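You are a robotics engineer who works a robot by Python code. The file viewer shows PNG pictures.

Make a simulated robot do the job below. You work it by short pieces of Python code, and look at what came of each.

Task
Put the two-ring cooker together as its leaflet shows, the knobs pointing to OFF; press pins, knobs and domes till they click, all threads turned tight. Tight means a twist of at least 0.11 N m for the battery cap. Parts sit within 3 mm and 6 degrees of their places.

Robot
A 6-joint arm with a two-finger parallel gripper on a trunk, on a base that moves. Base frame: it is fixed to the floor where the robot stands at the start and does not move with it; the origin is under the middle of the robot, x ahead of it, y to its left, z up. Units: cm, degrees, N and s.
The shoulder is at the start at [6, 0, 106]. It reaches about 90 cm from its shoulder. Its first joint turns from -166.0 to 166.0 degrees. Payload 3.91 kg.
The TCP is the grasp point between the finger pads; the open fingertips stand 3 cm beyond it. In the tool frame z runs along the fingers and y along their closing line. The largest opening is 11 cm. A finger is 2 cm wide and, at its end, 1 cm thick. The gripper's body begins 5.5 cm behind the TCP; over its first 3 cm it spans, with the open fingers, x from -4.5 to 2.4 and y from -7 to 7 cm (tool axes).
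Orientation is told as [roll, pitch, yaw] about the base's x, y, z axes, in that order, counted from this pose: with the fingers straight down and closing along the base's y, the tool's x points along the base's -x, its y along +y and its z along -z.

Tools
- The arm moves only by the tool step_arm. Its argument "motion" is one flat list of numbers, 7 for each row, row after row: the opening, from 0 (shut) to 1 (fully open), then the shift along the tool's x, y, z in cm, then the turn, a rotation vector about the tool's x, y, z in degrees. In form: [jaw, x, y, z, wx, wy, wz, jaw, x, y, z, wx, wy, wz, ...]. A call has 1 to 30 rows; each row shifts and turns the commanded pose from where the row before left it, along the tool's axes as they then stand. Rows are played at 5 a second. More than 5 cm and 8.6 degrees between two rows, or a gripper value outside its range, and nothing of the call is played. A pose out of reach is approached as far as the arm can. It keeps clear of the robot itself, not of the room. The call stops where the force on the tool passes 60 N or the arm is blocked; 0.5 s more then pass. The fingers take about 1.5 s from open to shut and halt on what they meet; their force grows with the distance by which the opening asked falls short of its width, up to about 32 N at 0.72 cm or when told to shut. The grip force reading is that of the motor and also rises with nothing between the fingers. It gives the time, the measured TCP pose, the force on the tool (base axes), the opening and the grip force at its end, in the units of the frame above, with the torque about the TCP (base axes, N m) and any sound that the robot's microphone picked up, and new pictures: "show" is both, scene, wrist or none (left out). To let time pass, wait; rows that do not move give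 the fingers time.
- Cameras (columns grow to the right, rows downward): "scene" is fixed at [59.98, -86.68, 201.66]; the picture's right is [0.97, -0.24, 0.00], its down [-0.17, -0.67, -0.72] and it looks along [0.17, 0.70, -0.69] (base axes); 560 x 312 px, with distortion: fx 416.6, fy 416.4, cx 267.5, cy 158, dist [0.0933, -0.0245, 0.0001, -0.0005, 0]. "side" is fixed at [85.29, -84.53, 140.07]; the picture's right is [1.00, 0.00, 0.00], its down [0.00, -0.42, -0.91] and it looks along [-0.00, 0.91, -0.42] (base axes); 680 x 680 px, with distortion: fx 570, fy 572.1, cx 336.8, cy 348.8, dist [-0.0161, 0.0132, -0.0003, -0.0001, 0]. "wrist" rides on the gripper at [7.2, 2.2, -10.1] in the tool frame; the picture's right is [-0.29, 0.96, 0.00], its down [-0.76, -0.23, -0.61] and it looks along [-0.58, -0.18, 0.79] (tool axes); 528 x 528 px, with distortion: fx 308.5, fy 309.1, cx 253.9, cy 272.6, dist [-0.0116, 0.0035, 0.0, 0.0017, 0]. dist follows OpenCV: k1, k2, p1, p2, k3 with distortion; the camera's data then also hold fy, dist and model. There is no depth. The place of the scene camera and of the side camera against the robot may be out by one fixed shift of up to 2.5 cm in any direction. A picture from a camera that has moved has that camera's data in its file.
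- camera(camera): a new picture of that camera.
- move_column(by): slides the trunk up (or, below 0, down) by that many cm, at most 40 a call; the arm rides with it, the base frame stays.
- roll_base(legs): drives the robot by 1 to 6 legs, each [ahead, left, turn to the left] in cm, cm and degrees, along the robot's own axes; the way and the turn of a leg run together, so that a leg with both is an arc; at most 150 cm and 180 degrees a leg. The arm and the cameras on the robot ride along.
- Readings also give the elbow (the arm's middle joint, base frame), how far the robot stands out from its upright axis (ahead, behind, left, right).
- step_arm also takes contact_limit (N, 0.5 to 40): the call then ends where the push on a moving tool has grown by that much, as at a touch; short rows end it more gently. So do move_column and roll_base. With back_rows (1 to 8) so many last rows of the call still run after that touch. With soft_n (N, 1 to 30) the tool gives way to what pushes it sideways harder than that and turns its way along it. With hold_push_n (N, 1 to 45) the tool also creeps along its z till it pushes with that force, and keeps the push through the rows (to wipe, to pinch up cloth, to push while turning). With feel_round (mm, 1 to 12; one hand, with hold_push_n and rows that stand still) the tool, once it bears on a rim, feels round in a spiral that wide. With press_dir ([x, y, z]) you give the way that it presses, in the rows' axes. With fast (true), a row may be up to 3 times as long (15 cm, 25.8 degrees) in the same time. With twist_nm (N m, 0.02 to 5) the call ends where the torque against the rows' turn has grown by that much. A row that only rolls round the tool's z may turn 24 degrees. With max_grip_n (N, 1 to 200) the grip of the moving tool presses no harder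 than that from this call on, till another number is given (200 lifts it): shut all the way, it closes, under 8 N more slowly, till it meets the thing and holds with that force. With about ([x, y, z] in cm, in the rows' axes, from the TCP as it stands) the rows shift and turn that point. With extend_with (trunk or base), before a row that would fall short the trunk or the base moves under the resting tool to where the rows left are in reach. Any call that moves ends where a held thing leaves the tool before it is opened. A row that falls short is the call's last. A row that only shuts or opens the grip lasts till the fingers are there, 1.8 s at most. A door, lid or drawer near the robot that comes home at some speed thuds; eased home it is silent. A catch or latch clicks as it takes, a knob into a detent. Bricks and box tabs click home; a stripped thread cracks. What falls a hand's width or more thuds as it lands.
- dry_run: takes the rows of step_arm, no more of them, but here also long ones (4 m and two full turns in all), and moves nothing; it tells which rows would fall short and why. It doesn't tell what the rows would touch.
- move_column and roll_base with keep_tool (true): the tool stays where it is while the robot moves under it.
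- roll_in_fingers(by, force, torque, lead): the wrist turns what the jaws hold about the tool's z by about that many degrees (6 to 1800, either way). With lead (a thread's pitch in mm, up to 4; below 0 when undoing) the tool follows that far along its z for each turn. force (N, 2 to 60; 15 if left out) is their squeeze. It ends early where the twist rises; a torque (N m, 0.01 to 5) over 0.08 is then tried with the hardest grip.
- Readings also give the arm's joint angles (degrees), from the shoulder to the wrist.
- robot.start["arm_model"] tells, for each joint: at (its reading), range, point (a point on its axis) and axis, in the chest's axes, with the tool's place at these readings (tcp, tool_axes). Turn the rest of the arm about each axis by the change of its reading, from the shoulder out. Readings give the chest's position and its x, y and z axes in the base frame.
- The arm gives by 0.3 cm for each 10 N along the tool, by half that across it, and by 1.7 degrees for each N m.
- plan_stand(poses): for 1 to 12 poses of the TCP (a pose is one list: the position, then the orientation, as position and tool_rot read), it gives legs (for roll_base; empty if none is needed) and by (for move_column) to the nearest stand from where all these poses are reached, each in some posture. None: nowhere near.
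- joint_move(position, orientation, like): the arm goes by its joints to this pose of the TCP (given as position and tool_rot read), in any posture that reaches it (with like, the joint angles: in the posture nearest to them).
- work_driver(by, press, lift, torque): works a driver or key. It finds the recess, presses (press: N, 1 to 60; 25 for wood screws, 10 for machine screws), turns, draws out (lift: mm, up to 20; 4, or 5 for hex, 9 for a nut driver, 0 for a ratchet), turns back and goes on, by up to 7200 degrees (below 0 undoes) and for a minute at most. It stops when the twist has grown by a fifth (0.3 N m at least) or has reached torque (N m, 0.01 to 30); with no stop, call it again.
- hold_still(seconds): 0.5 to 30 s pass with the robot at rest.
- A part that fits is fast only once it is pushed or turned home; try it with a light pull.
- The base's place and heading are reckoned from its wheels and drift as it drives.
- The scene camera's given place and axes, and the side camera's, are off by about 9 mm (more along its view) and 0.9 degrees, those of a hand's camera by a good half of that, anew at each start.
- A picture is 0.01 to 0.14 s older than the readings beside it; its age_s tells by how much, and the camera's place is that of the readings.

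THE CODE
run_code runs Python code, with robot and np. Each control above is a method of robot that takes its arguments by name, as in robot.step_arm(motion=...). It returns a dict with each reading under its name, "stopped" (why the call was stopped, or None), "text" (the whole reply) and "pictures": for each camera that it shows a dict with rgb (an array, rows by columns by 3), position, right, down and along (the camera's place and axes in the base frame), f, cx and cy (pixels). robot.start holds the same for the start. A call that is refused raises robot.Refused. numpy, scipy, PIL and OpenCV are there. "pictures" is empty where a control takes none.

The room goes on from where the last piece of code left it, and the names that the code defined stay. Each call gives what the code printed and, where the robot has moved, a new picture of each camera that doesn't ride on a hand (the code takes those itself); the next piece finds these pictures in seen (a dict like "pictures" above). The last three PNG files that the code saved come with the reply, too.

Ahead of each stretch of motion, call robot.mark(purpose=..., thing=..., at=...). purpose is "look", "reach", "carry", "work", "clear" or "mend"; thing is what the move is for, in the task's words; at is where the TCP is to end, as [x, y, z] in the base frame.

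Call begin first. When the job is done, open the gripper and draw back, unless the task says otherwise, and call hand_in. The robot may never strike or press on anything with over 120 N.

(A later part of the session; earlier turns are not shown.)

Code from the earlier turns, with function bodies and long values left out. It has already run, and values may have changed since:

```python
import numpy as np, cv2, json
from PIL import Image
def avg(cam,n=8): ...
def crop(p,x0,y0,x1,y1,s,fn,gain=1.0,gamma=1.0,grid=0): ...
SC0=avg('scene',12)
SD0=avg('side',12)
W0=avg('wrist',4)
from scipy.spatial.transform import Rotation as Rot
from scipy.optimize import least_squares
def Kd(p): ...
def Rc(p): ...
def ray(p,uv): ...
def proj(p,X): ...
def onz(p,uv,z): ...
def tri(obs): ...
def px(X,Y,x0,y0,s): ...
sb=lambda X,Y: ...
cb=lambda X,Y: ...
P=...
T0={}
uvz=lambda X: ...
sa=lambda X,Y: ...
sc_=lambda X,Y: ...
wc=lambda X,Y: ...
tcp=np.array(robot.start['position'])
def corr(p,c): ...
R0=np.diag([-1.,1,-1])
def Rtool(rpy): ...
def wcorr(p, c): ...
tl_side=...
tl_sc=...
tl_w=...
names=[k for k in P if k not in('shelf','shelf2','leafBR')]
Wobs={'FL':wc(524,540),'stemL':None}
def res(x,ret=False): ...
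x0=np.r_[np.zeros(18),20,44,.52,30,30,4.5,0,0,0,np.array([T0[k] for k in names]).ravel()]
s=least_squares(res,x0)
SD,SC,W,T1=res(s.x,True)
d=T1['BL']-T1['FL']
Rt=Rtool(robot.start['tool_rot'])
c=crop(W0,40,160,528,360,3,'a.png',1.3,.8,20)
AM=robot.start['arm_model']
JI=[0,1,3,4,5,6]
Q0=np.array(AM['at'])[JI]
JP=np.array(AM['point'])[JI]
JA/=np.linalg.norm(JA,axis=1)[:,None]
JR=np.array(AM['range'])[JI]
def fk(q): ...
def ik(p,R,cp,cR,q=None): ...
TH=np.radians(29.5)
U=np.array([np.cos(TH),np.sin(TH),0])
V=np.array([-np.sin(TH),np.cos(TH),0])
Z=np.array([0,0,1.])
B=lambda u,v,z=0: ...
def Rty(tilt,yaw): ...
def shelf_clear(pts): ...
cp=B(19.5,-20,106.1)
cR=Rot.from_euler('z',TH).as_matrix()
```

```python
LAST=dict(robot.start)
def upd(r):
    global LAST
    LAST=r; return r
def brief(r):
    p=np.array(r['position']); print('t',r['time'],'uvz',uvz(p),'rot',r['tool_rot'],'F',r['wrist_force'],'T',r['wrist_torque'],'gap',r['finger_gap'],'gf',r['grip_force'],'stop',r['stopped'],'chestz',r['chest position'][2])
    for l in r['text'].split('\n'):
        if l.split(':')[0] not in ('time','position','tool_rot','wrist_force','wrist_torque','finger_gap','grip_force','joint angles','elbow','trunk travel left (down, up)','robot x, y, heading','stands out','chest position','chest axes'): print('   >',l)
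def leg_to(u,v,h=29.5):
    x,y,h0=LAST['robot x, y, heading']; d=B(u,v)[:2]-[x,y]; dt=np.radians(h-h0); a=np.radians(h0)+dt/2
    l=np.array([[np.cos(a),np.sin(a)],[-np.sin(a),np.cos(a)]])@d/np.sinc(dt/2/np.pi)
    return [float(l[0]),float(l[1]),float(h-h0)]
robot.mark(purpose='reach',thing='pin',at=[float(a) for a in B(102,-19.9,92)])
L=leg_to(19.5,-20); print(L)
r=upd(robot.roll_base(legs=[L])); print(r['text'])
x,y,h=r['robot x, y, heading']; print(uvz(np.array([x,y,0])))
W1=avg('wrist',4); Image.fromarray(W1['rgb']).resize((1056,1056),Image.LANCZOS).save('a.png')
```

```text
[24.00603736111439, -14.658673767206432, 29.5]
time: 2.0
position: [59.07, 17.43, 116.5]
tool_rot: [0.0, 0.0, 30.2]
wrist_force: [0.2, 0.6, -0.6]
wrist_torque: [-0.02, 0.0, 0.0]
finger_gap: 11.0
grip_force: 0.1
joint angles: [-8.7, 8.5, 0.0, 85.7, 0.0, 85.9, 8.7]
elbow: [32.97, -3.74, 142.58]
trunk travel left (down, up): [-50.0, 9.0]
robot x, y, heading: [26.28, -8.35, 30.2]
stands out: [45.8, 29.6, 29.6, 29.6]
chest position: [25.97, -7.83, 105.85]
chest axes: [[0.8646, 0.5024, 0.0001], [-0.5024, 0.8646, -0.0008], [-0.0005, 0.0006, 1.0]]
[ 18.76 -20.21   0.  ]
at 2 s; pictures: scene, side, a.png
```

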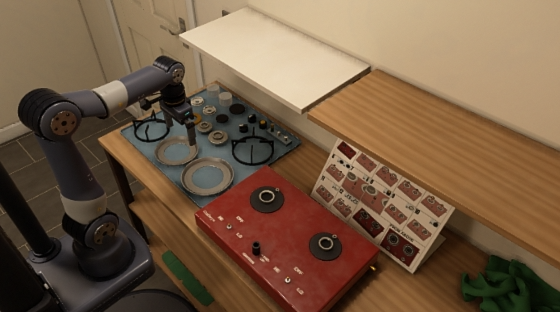

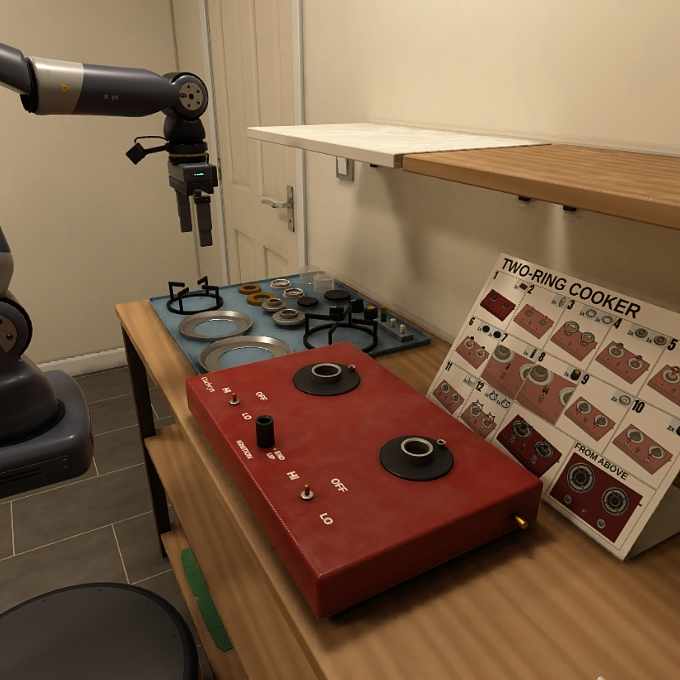

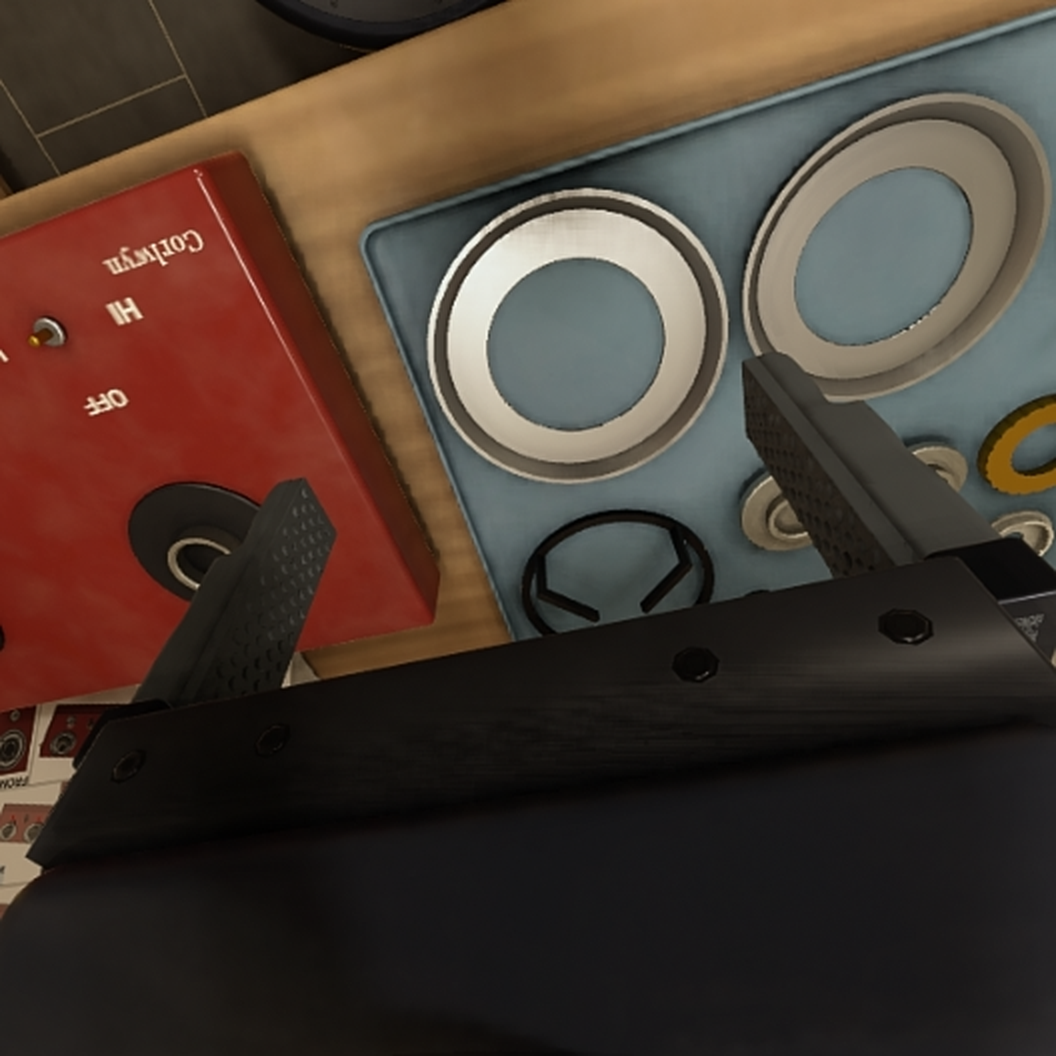

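```python
from scipy.spatial.transform import Slerp
JAW=1.0
def pose(r=None):
    r=r or LAST; return np.array(r['position'],float),Rtool(r['tool_rot'])
def mkrows(wps,start=None,step=4.0,rstep=7.5,jaw0=None,ease=True,rnd=3.0):
    "wps: list of (p,R or None,gap cm or None). Corners are rounded by rnd cm."
    p,R=start or pose(); j=JAW if jaw0 is None else jaw0
    Ps=[p];Rs=[R];Js=[j]
    for w in wps:
        Ps.append(np.array(w[0],float)); Rs.append(Rs[-1] if w[1] is None else w[1]); Js.append(Js[-1] if len(w)<3 or w[2] is None else w[2]/11)
    Ps=np.array(Ps); n=len(Ps)
    L=[max(np.linalg.norm(Ps[i+1]-Ps[i])/step,np.degrees(Rot.from_matrix(Rs[i].T@Rs[i+1]).magnitude())/rstep,1e-3) for i in range(n-1)]
    S=np.r_[0,np.cumsum(L)]; sl=Slerp(S,Rot.from_matrix(np.array(Rs)))
    lin=lambda s:np.array([np.interp(s,S,Ps[:,k]) for k in range(3)])
    def at(s):
        for i in range(1,n-1):
            h=min(rnd/step,L[i-1]/2,L[i]/2)
            if h>0 and abs(s-S[i])<h:
                t=(s-S[i]+h)/(2*h); return (1-t)**2*lin(S[i]-h)+2*t*(1-t)*Ps[i]+t*t*lin(S[i]+h)
        return lin(s)
    if ease and S[-1]>1.0:
        N=int(np.ceil(S[-1]+1)); w=np.ones(N); w[0]=w[-1]=.5
    else: N=max(1,int(np.ceil(S[-1]-1e-6))); w=np.ones(N)
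    ss=np.minimum(np.cumsum(w)/w.sum()*S[-1],S[-1]); rows=[];poses=[]
    for s_ in ss:
        p2=at(s_);R2=sl(s_).as_matrix()
        rows.append([float(np.clip(np.interp(s_,S,Js),0,1)),*(R.T@(p2-p)),*np.degrees(Rot.from_matrix(R.T@R2).as_rotvec())]); p,R=p2,R2; poses.append((p,R))
    return rows,poses
def check(poses):
    cp=np.array(LAST['chest position']);cR=np.array(LAST['chest axes']).T; q=np.array(LAST['joint angles'])[JI]; mc=99;me=0;mq=999
    for p,R in poses:
        q,e,pts=ik(p,R,cp,cR,q); mc=min(mc,shelf_clear(pts)); me=max(me,e); mq=min(mq,q[2])
    return mc,me,mq,q
CMD=None; LOG=[]
def play(rows,**kw):
    global JAW
    r=upd(robot.step_arm(motion=[float(a) for row in rows for a in row],**kw)); JAW=rows[-1][0]; brief(r); return r
def go(wps,step=4.0,rstep=7.5,dry=False,minclear=0.5,ease=True,rnd=3.0,start=None,tail=0,**kw):
    rows,poses=mkrows(wps,step=step,rstep=rstep,ease=ease,rnd=rnd,start=start)
    mc,me,mq,q=check(poses); print(f'rows {len(rows)} shelf {mc:.1f} ikerr {me:.2f} minq3 {mq:.0f} q',q)
    if dry: return rows
    assert mc>minclear and me<.3 and len(rows)+tail<=30
    rows+= [[rows[-1][0],0,0,0,0,0,0]]*tail
    r=play(rows,**kw); p,R=pose(); print('   miss',uvz(p-poses[-1][0]),np.degrees(Rot.from_matrix(R@poses[-1][1].T).as_rotvec()))
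    return r
def mark(pu,th,at): robot.mark(purpose=pu,thing=th,at=[round(float(a),1) for a in at])
PICS={}
def snap(name,n=3,fixed=False,show=True,s=2):
    p=avg('wrist',n); p['tcp'],p['R']=pose(); p['gap']=LAST['finger_gap']; PICS[name]=p
    if fixed: p['side']=avg('side',n); p['scene']=avg('scene',n)
    if show: crop(p,0,0,528,380,s,'w.png',1.15,.8,20)
    return p
W1['tcp'],W1['R']=pose(); W1['gap']=11; PICS['w1']=W1; W1['side']=avg('side',4); W1['scene']=avg('scene',4)
W0['tcp'],W0['R']=pose(robot.start); W0['gap']=11; PICS['w0']=W0
go([(B(83,-18.5,104),Rty(27,0),7)])
snap('w2',fixed=True,s=3)
```

```text
rows 8 shelf 3.0 ikerr 0.00 minq3 76 q [-0.61 35.62 75.61 -0.84 41.8   1.77]
t 4.5 uvz [ 83.06 -18.7  103.94] rot [-0.2, -27.1, 29.7] F [0.6, 0.2, -0.1] T [0.0, 0.0, -0.02] gap 6.99 gf 0.1 stop None chestz 105.88
   > joints allow a turn about the tool's z of: [170.0, -170.0]
   miss [ 0.06 -0.2  -0.06] [-0.11 -0.17  0.11]
at 5 s; pictures: scene, side, w.png
```

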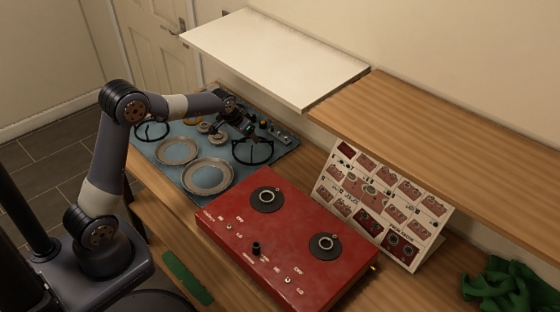

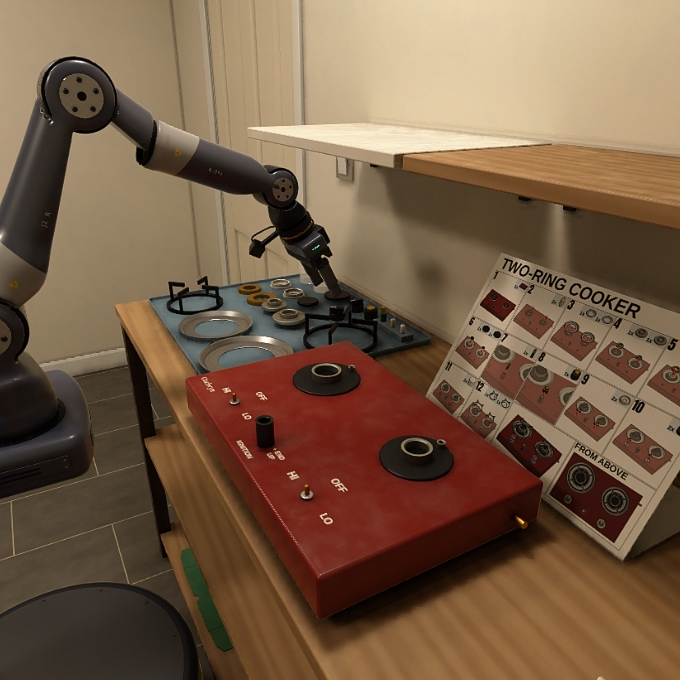

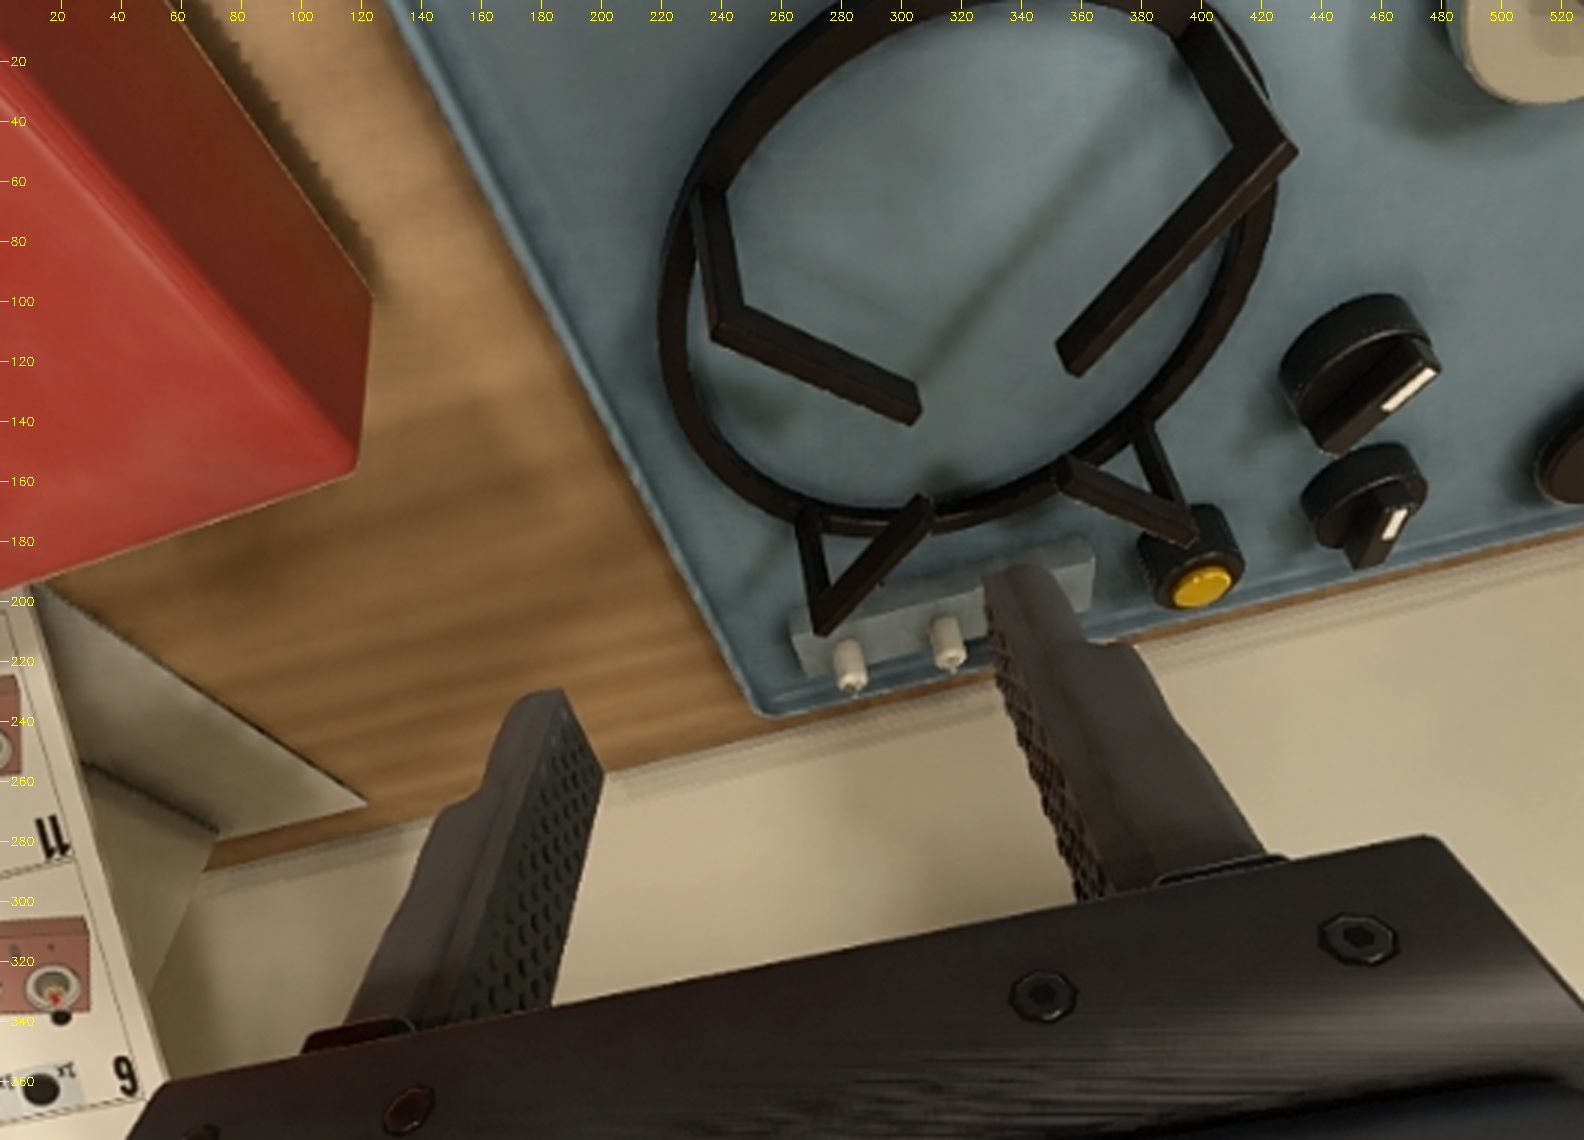

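```python
go([(B(99,-19.8,96),Rty(28,0),3.6)])
p=snap('w3',fixed=True,s=3)
crop(p,200,100,400,260,7,'a.png',1.2,.8,10)
crop(p['side'],340,230,440,350,10,'b.png',1.2,.8,10)
```

```text
rows 6 shelf 2.0 ikerr 0.00 minq3 34 q [ 0.62 66.34 34.24 -0.   51.39  0.  ]
t 6.3 uvz [ 98.98 -19.82  96.07] rot [0.1, -27.8, 29.1] F [0.0, 1.0, 0.7] T [0.0, 0.0, 0.02] gap 3.58 gf 0.0 stop None chestz 105.88
   > joints allow a turn about the tool's z of: [170.0, -170.0]
   miss [-0.02 -0.02  0.07] [-0.02  0.22 -0.35]
at 6 s; pictures: scene, side, w.png, a.png, b.png
```

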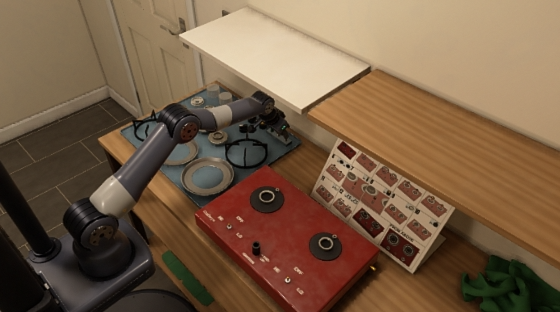

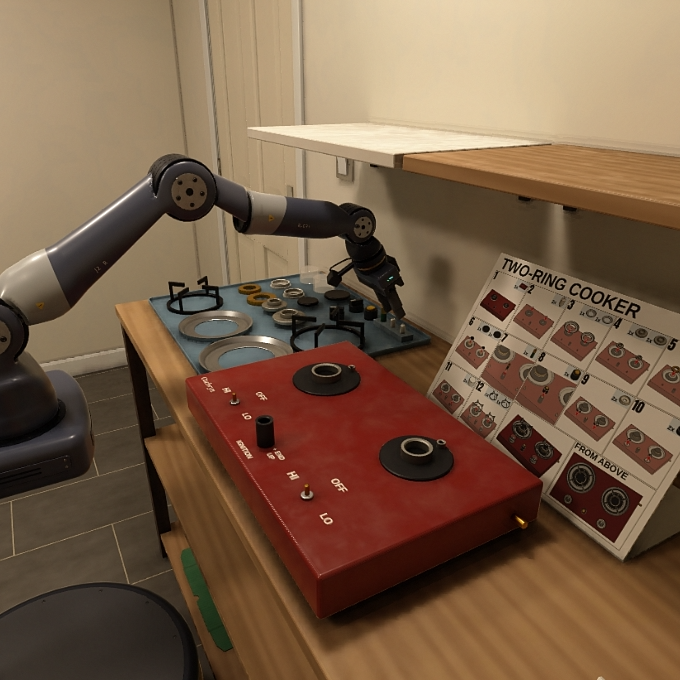

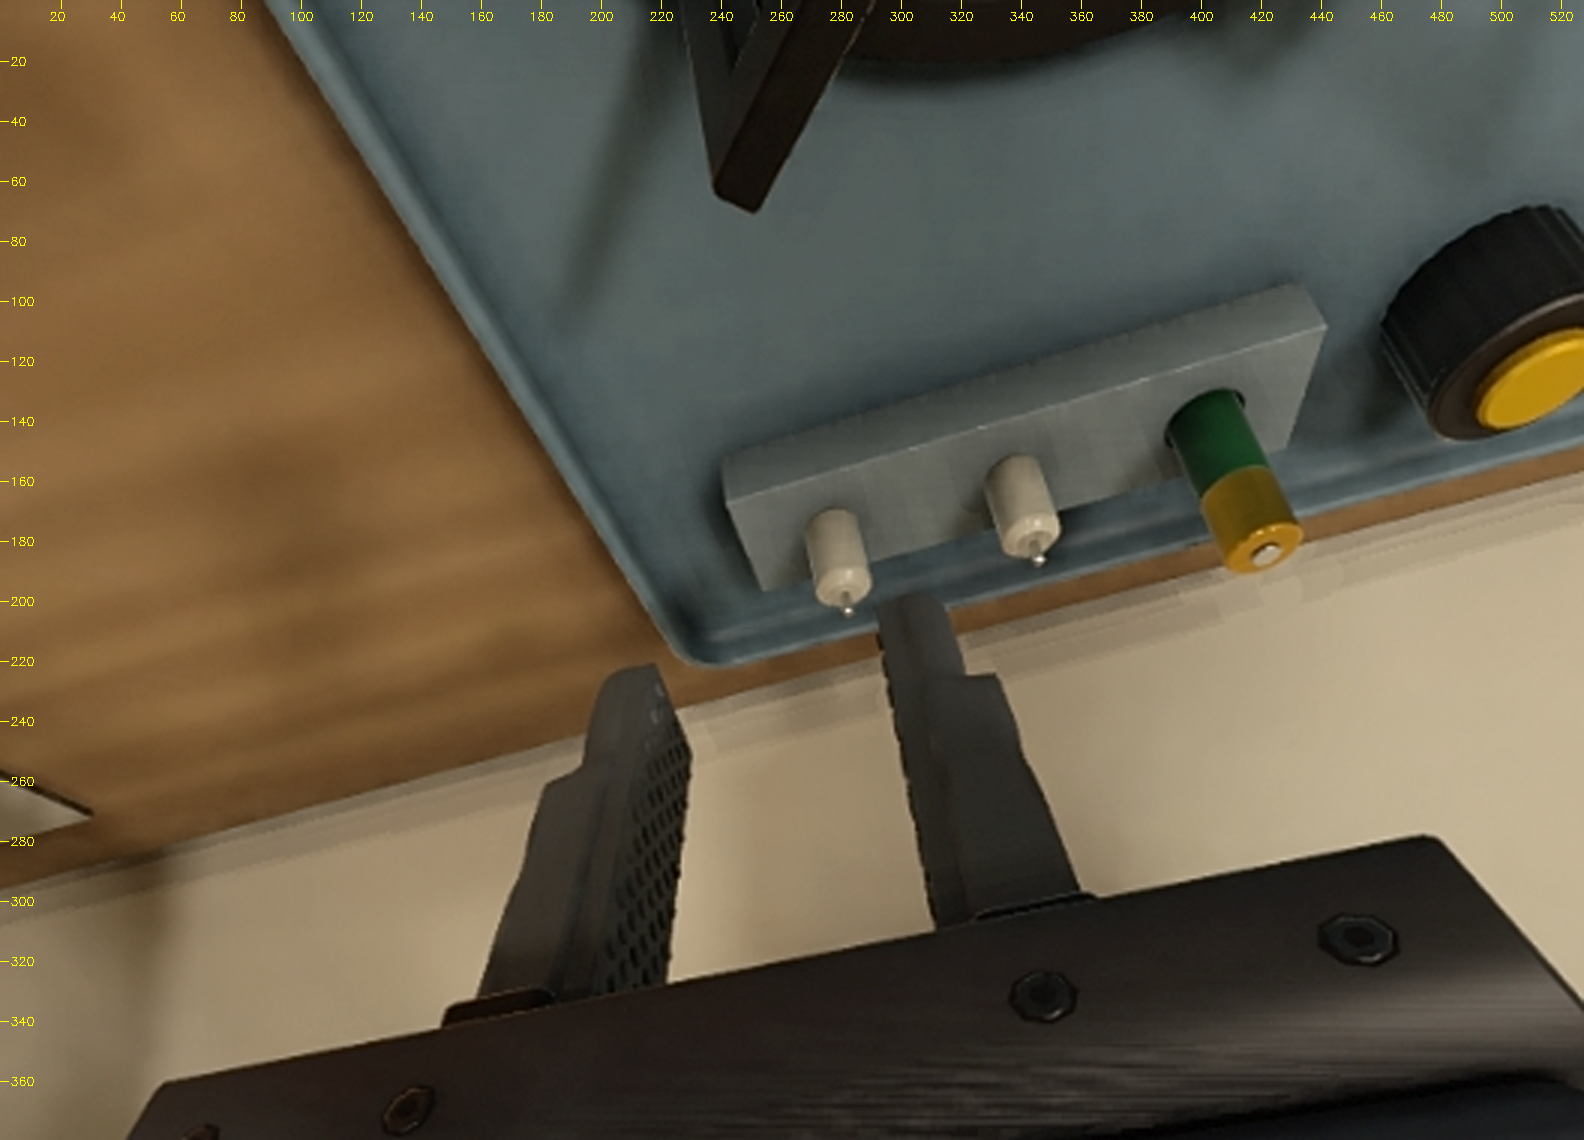

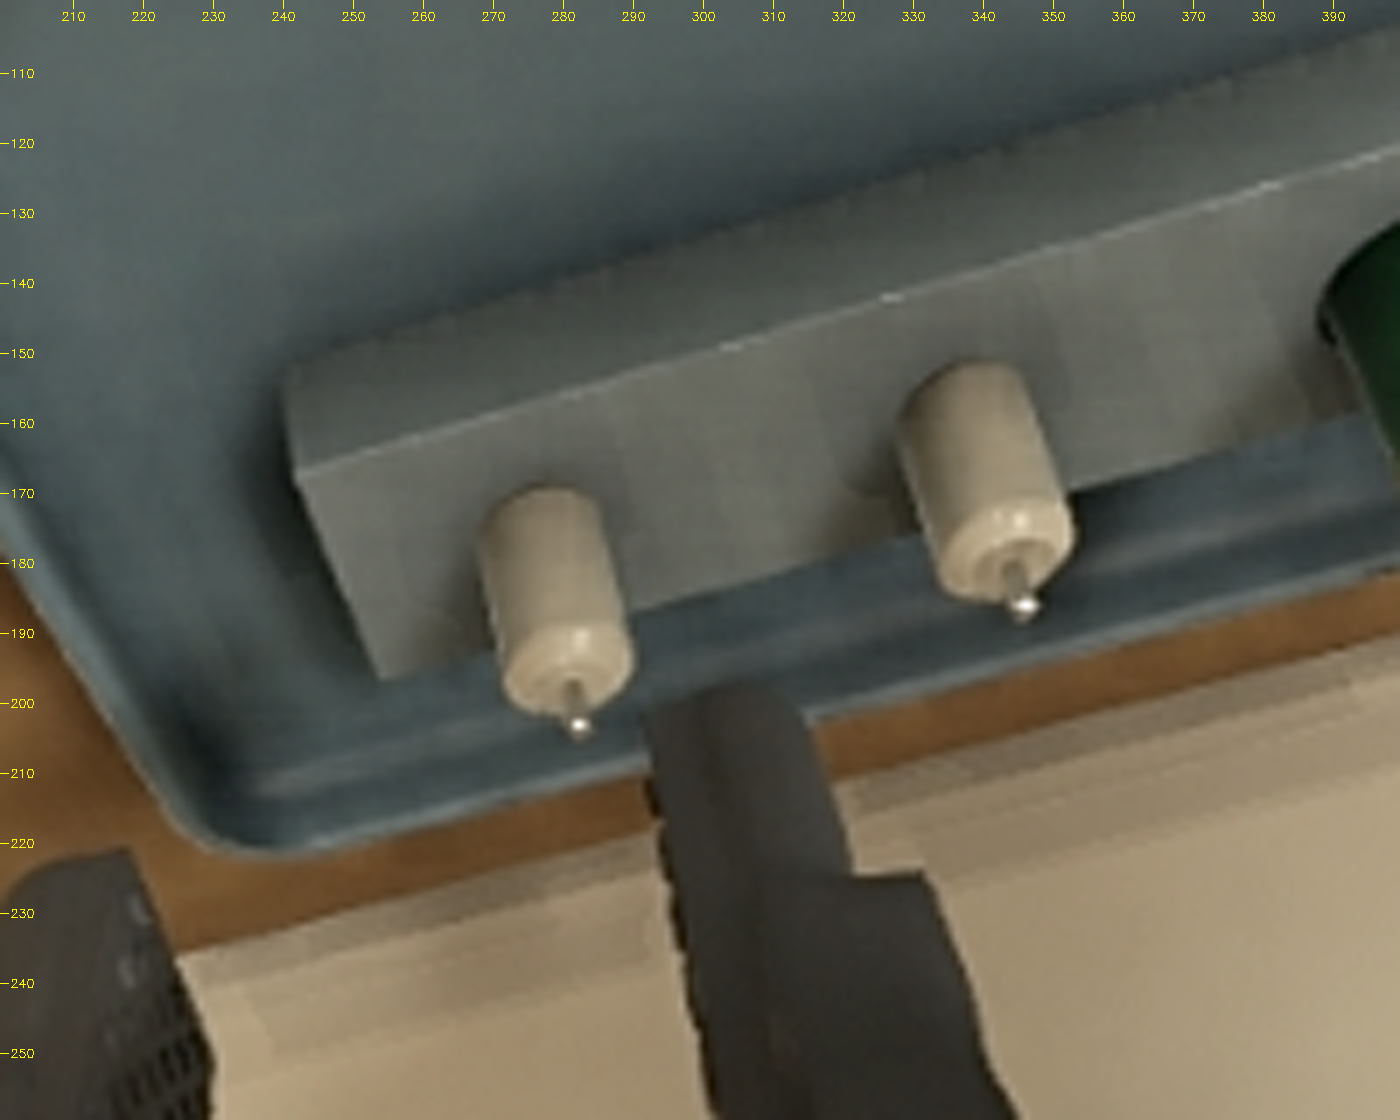

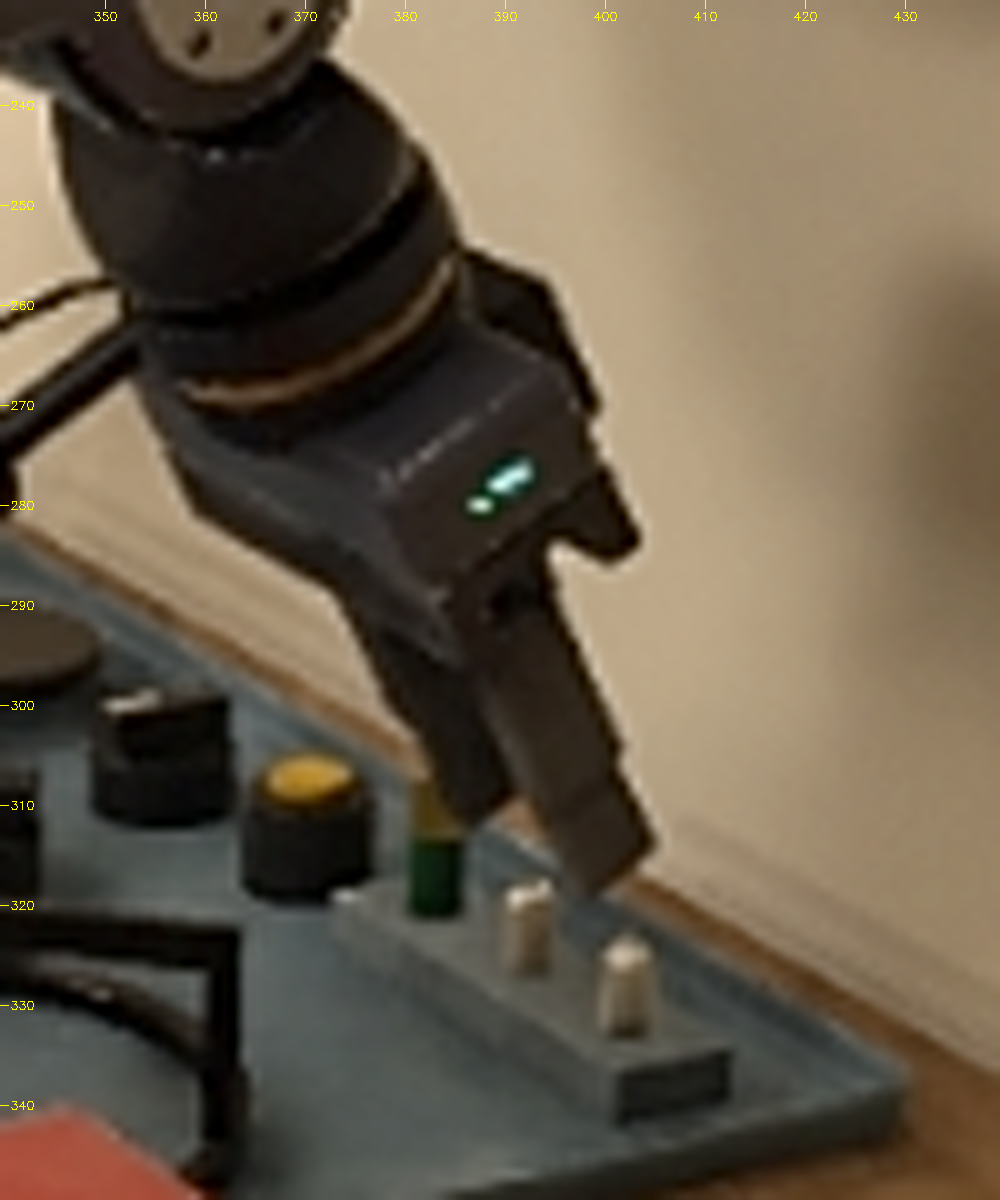

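```python
a=crop(PICS['w2']['side'],140,240,440,385,5,'a.png',1.2,.75,10)
b=crop(PICS['w3']['side'],140,240,440,385,5,'a.png',1.2,.75,10)
Image.fromarray(np.vstack([a,b])).save('a.png')
a=crop(PICS['w2']['scene'],115,70,315,215,5,'b.png',1.2,.75,10)
b=crop(PICS['w3']['scene'],115,70,315,215,5,'b.png',1.2,.75,10)
Image.fromarray(np.vstack([a,b])).save('b.png')
print(LAST['text'])
X,r_=tri([(SD,sb(1187,337)),(SC,cb(1110,497))]);print(uvz(X),r_)
X,r_=tri([(SD,sb(827,295)),(SC,cb(815,493))]);print(uvz(X),r_)
```

```text
time: 6.3
position: [95.91, 31.49, 96.07]
tool_rot: [0.1, -27.8, 29.1]
wrist_force: [0.0, 1.0, 0.7]
wrist_torque: [0.0, 0.0, 0.02]
finger_gap: 3.58
grip_force: 0.0
joint angles: [0.7, 65.9, 0.0, 35.0, 0.0, 51.3, 0.3]
elbow: [59.29, 10.79, 123.57]
joints allow a turn about the tool's z of: [170.0, -170.0]
trunk travel left (down, up): [-50.0, 9.0]
robot x, y, heading: [26.28, -8.36, 30.1]
stands out: [82.4, 29.6, 29.6, 29.6]
chest position: [26.16, -7.97, 105.88]
chest axes: [[0.8649, 0.5019, -0.0013], [-0.5019, 0.8649, -0.0004], [0.0009, 0.001, 1.0]]
[ 96.15 -19.79  91.73] [array([-0.16,  0.06]), array([ 0.09, -0.05])]
[84.4  -8.32 91.92] [array([-0.13,  0.06]), array([ 0.07, -0.05])]
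at 6 s; pictures: a.png, b.png
```

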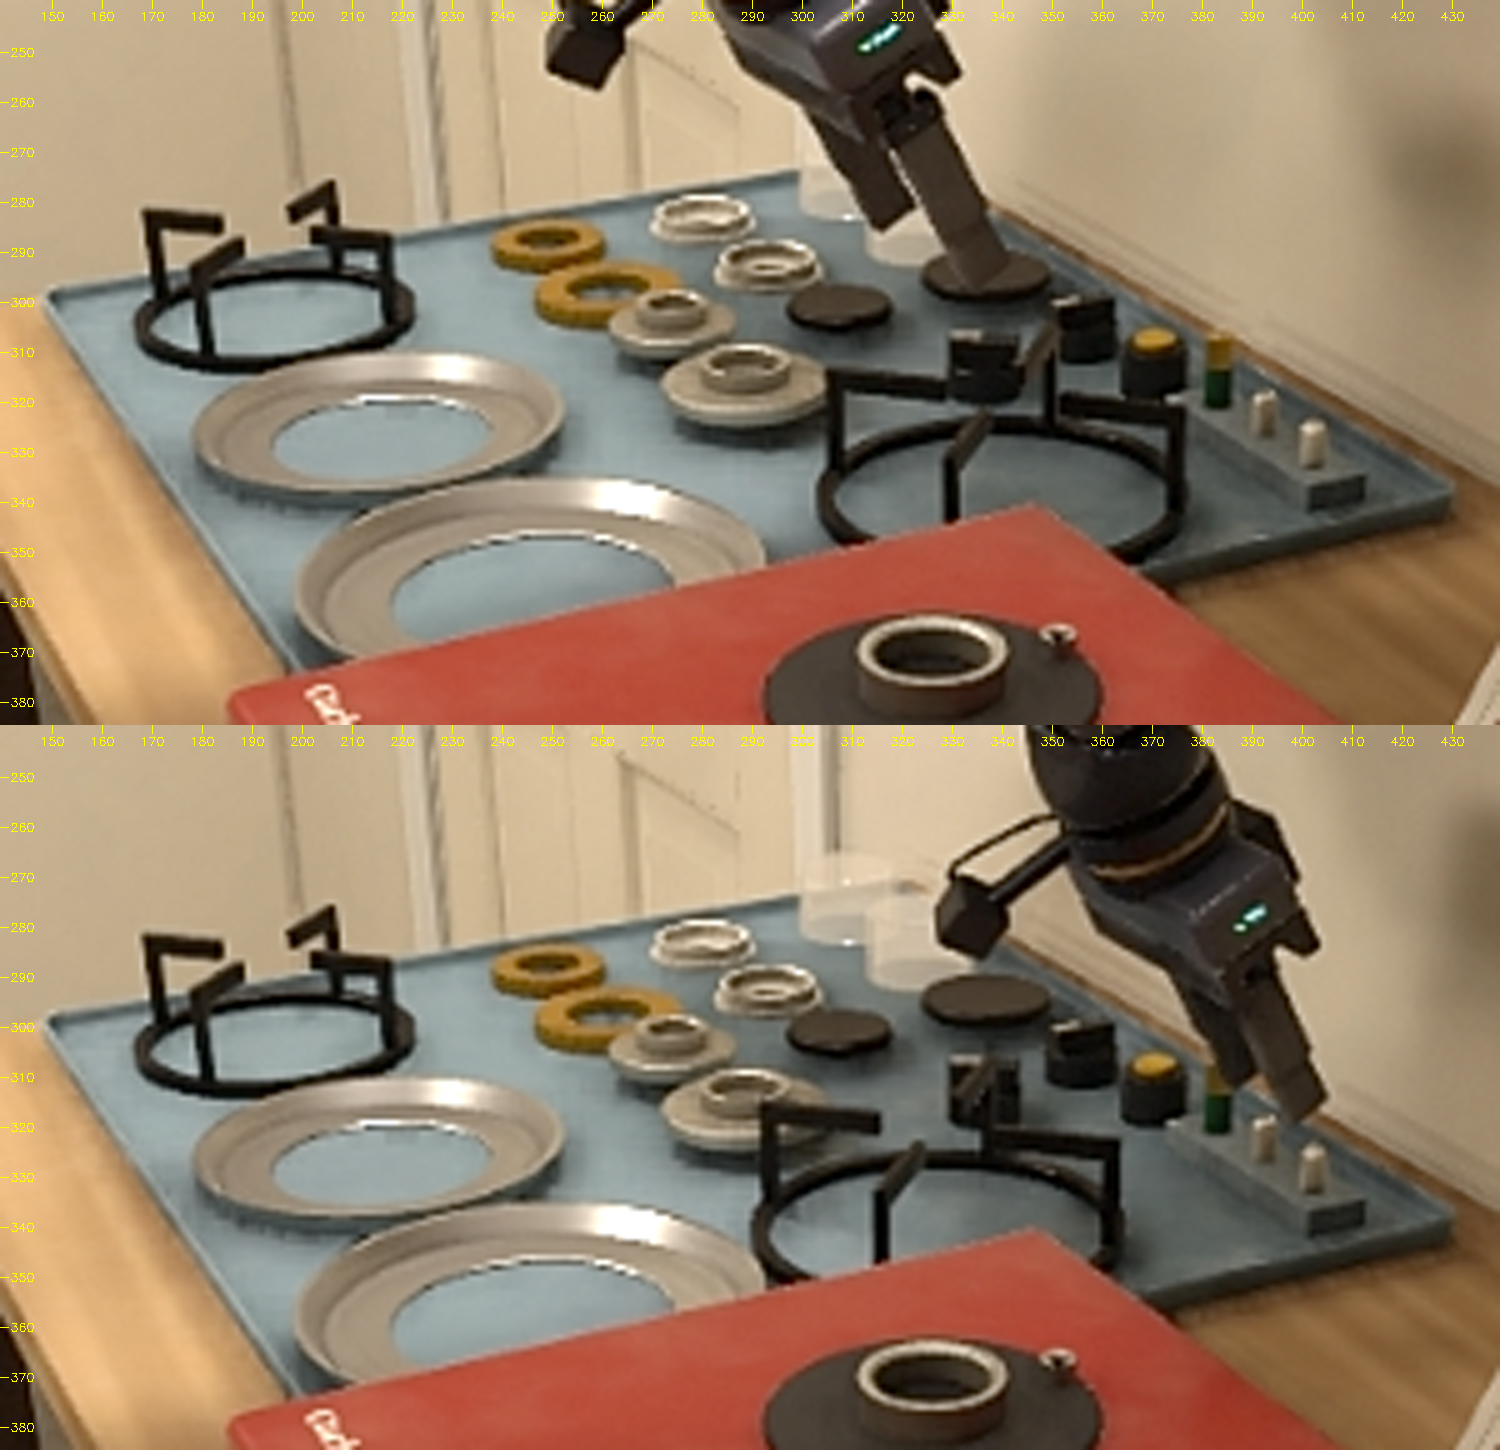

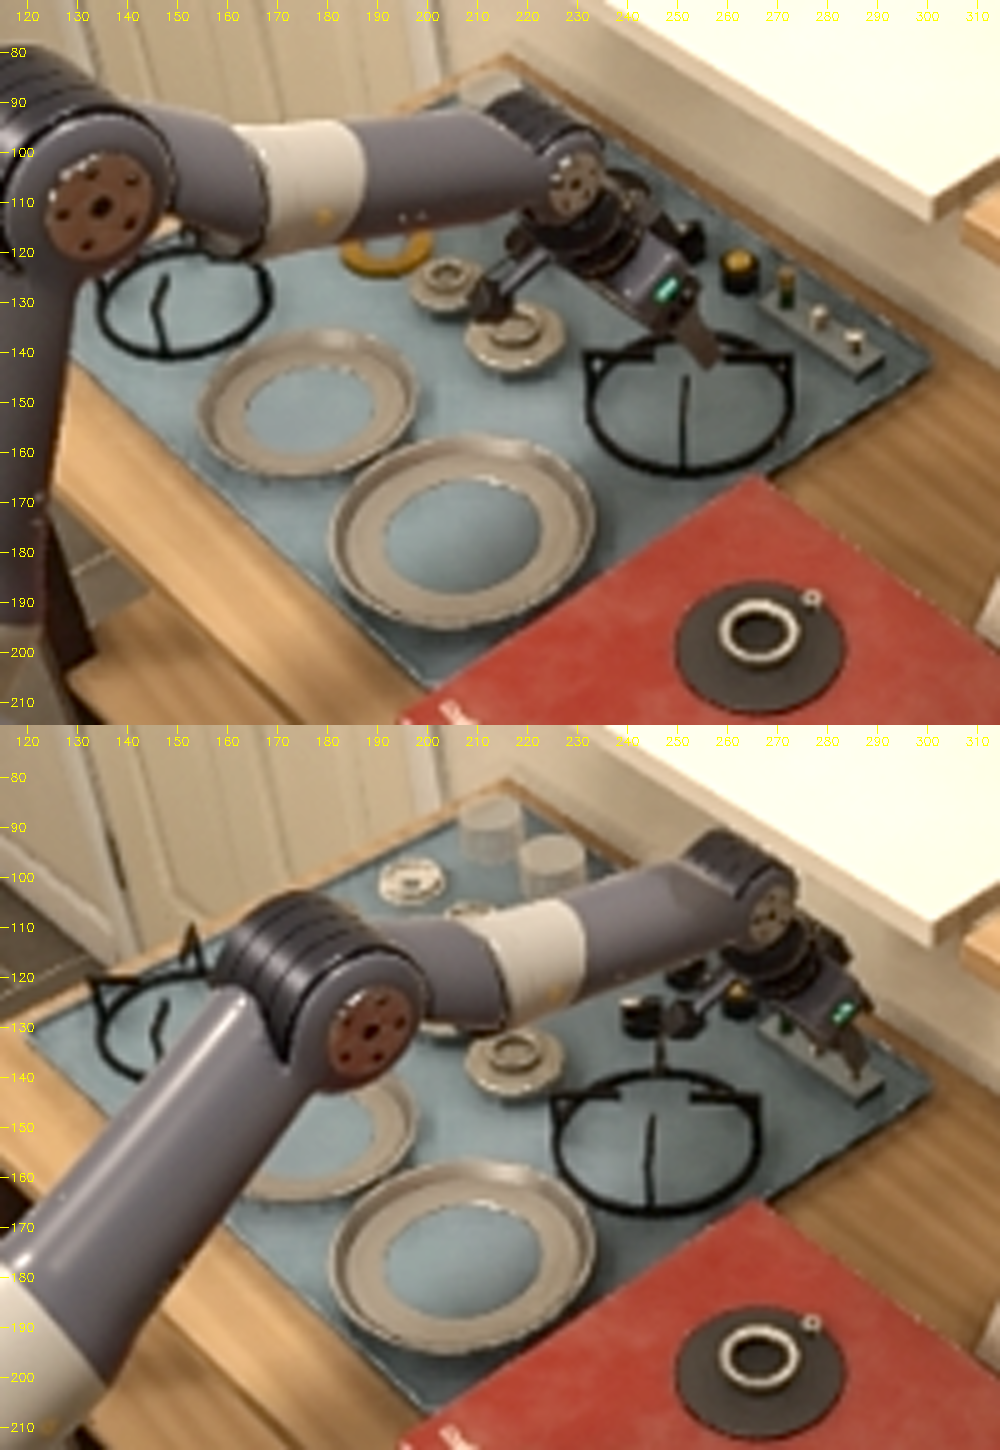

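```python
crop(PICS['w2'],250,150,430,260,8,'a.png',1.3,.8,10)
def tiles(items,fn,half=20,s=8,gain=1.3,gamma=.8,cols=4):
    out=[]
    for p,uv,lab in items:
        x0,y0=int(round(uv[0]))-half,int(round(uv[1]))-half
        im=cv2.copyMakeBorder(p['rgb'],200,200,200,200,cv2.BORDER_CONSTANT)
        c=im[y0+200:y0+200+2*half,x0+200:x0+200+2*half]/255.
        c=cv2.resize((np.clip(c**gamma*gain,0,1)*255).astype(np.uint8),None,fx=s,fy=s,interpolation=cv2.INTER_CUBIC)
        X,Y=int((uv[0]-x0+.5)*s),int((uv[1]-y0+.5)*s)
        for a,b in(((X-12,Y),(X-4,Y)),((X+4,Y),(X+12,Y)),((X,Y-12),(X,Y-4)),((X,Y+4),(X,Y+12))): cv2.line(c,a,b,(0,255,0),1)
        cv2.putText(c,f'{lab} {uv[0]:.1f},{uv[1]:.1f}',(4,14),0,.45,(255,255,0),1); c[:,-1]=255;c[-1]=255; out.append(c)
    while len(out)%cols: out.append(out[0]*0)
    Image.fromarray(np.vstack([np.hstack(out[i:i+cols]) for i in range(0,len(out),cols)])).save(fn)
def blob(p,uv,r=3,dark=True):
    g=p['rgb'].astype(float).mean(2); uv=np.array(uv,float)
    for _ in range(6):
        x,y=np.round(uv).astype(int); ys,xs=np.mgrid[y-r-1:y+r+2,x-r-1:x+r+2]; a=g[ys,xs]; m=np.hypot(xs-uv[0],ys-uv[1])<=r
        w=(np.percentile(a[m],70)-a) if dark else (a-np.percentile(a[m],30)); w=np.clip(w,0,None)*m; uv=np.array([(xs*w).sum(),(ys*w).sum()])/w.sum()
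    return uv
CAP={'w1':((191,95),(176,72)),'w2':((284,189),(229.5,106)),'w3':((363,227),(268.5,107.5))}
it=[]
for k,(a,b) in CAP.items():
    a=blob(PICS[k]['side'],a,3); b=blob(PICS[k]['scene'],b,2); CAP[k]=(a,b); it+=[(PICS[k]['side'],a,k),(PICS[k]['scene'],b,k)]
FING={'w0':[((1,-1),(150.8,238.3)),((-1,-1),(167.8,265.8)),((1,1),(370.8,180.6)),((-1,1),(373,217.8))],
'w2':[((1,-1),(187,229.6)),((-1,-1),(201,257)),((1,1),(327.4,191.4))],
'w3':[((1,-1),(217.8,220.8)),((-1,-1),(230,250.5)),((1,1),(291.6,200.7))]}
for k in('w2','w3'):
    for s_,uv in FING[k]: it.append((PICS[k],uv,k))
tiles(it,'b.png')
crop(PICS['w1'],0,60,400,330,4,'c.png',1.2,.8,10)
```

```text
at 6 s; pictures: a.png, b.png, c.png
```

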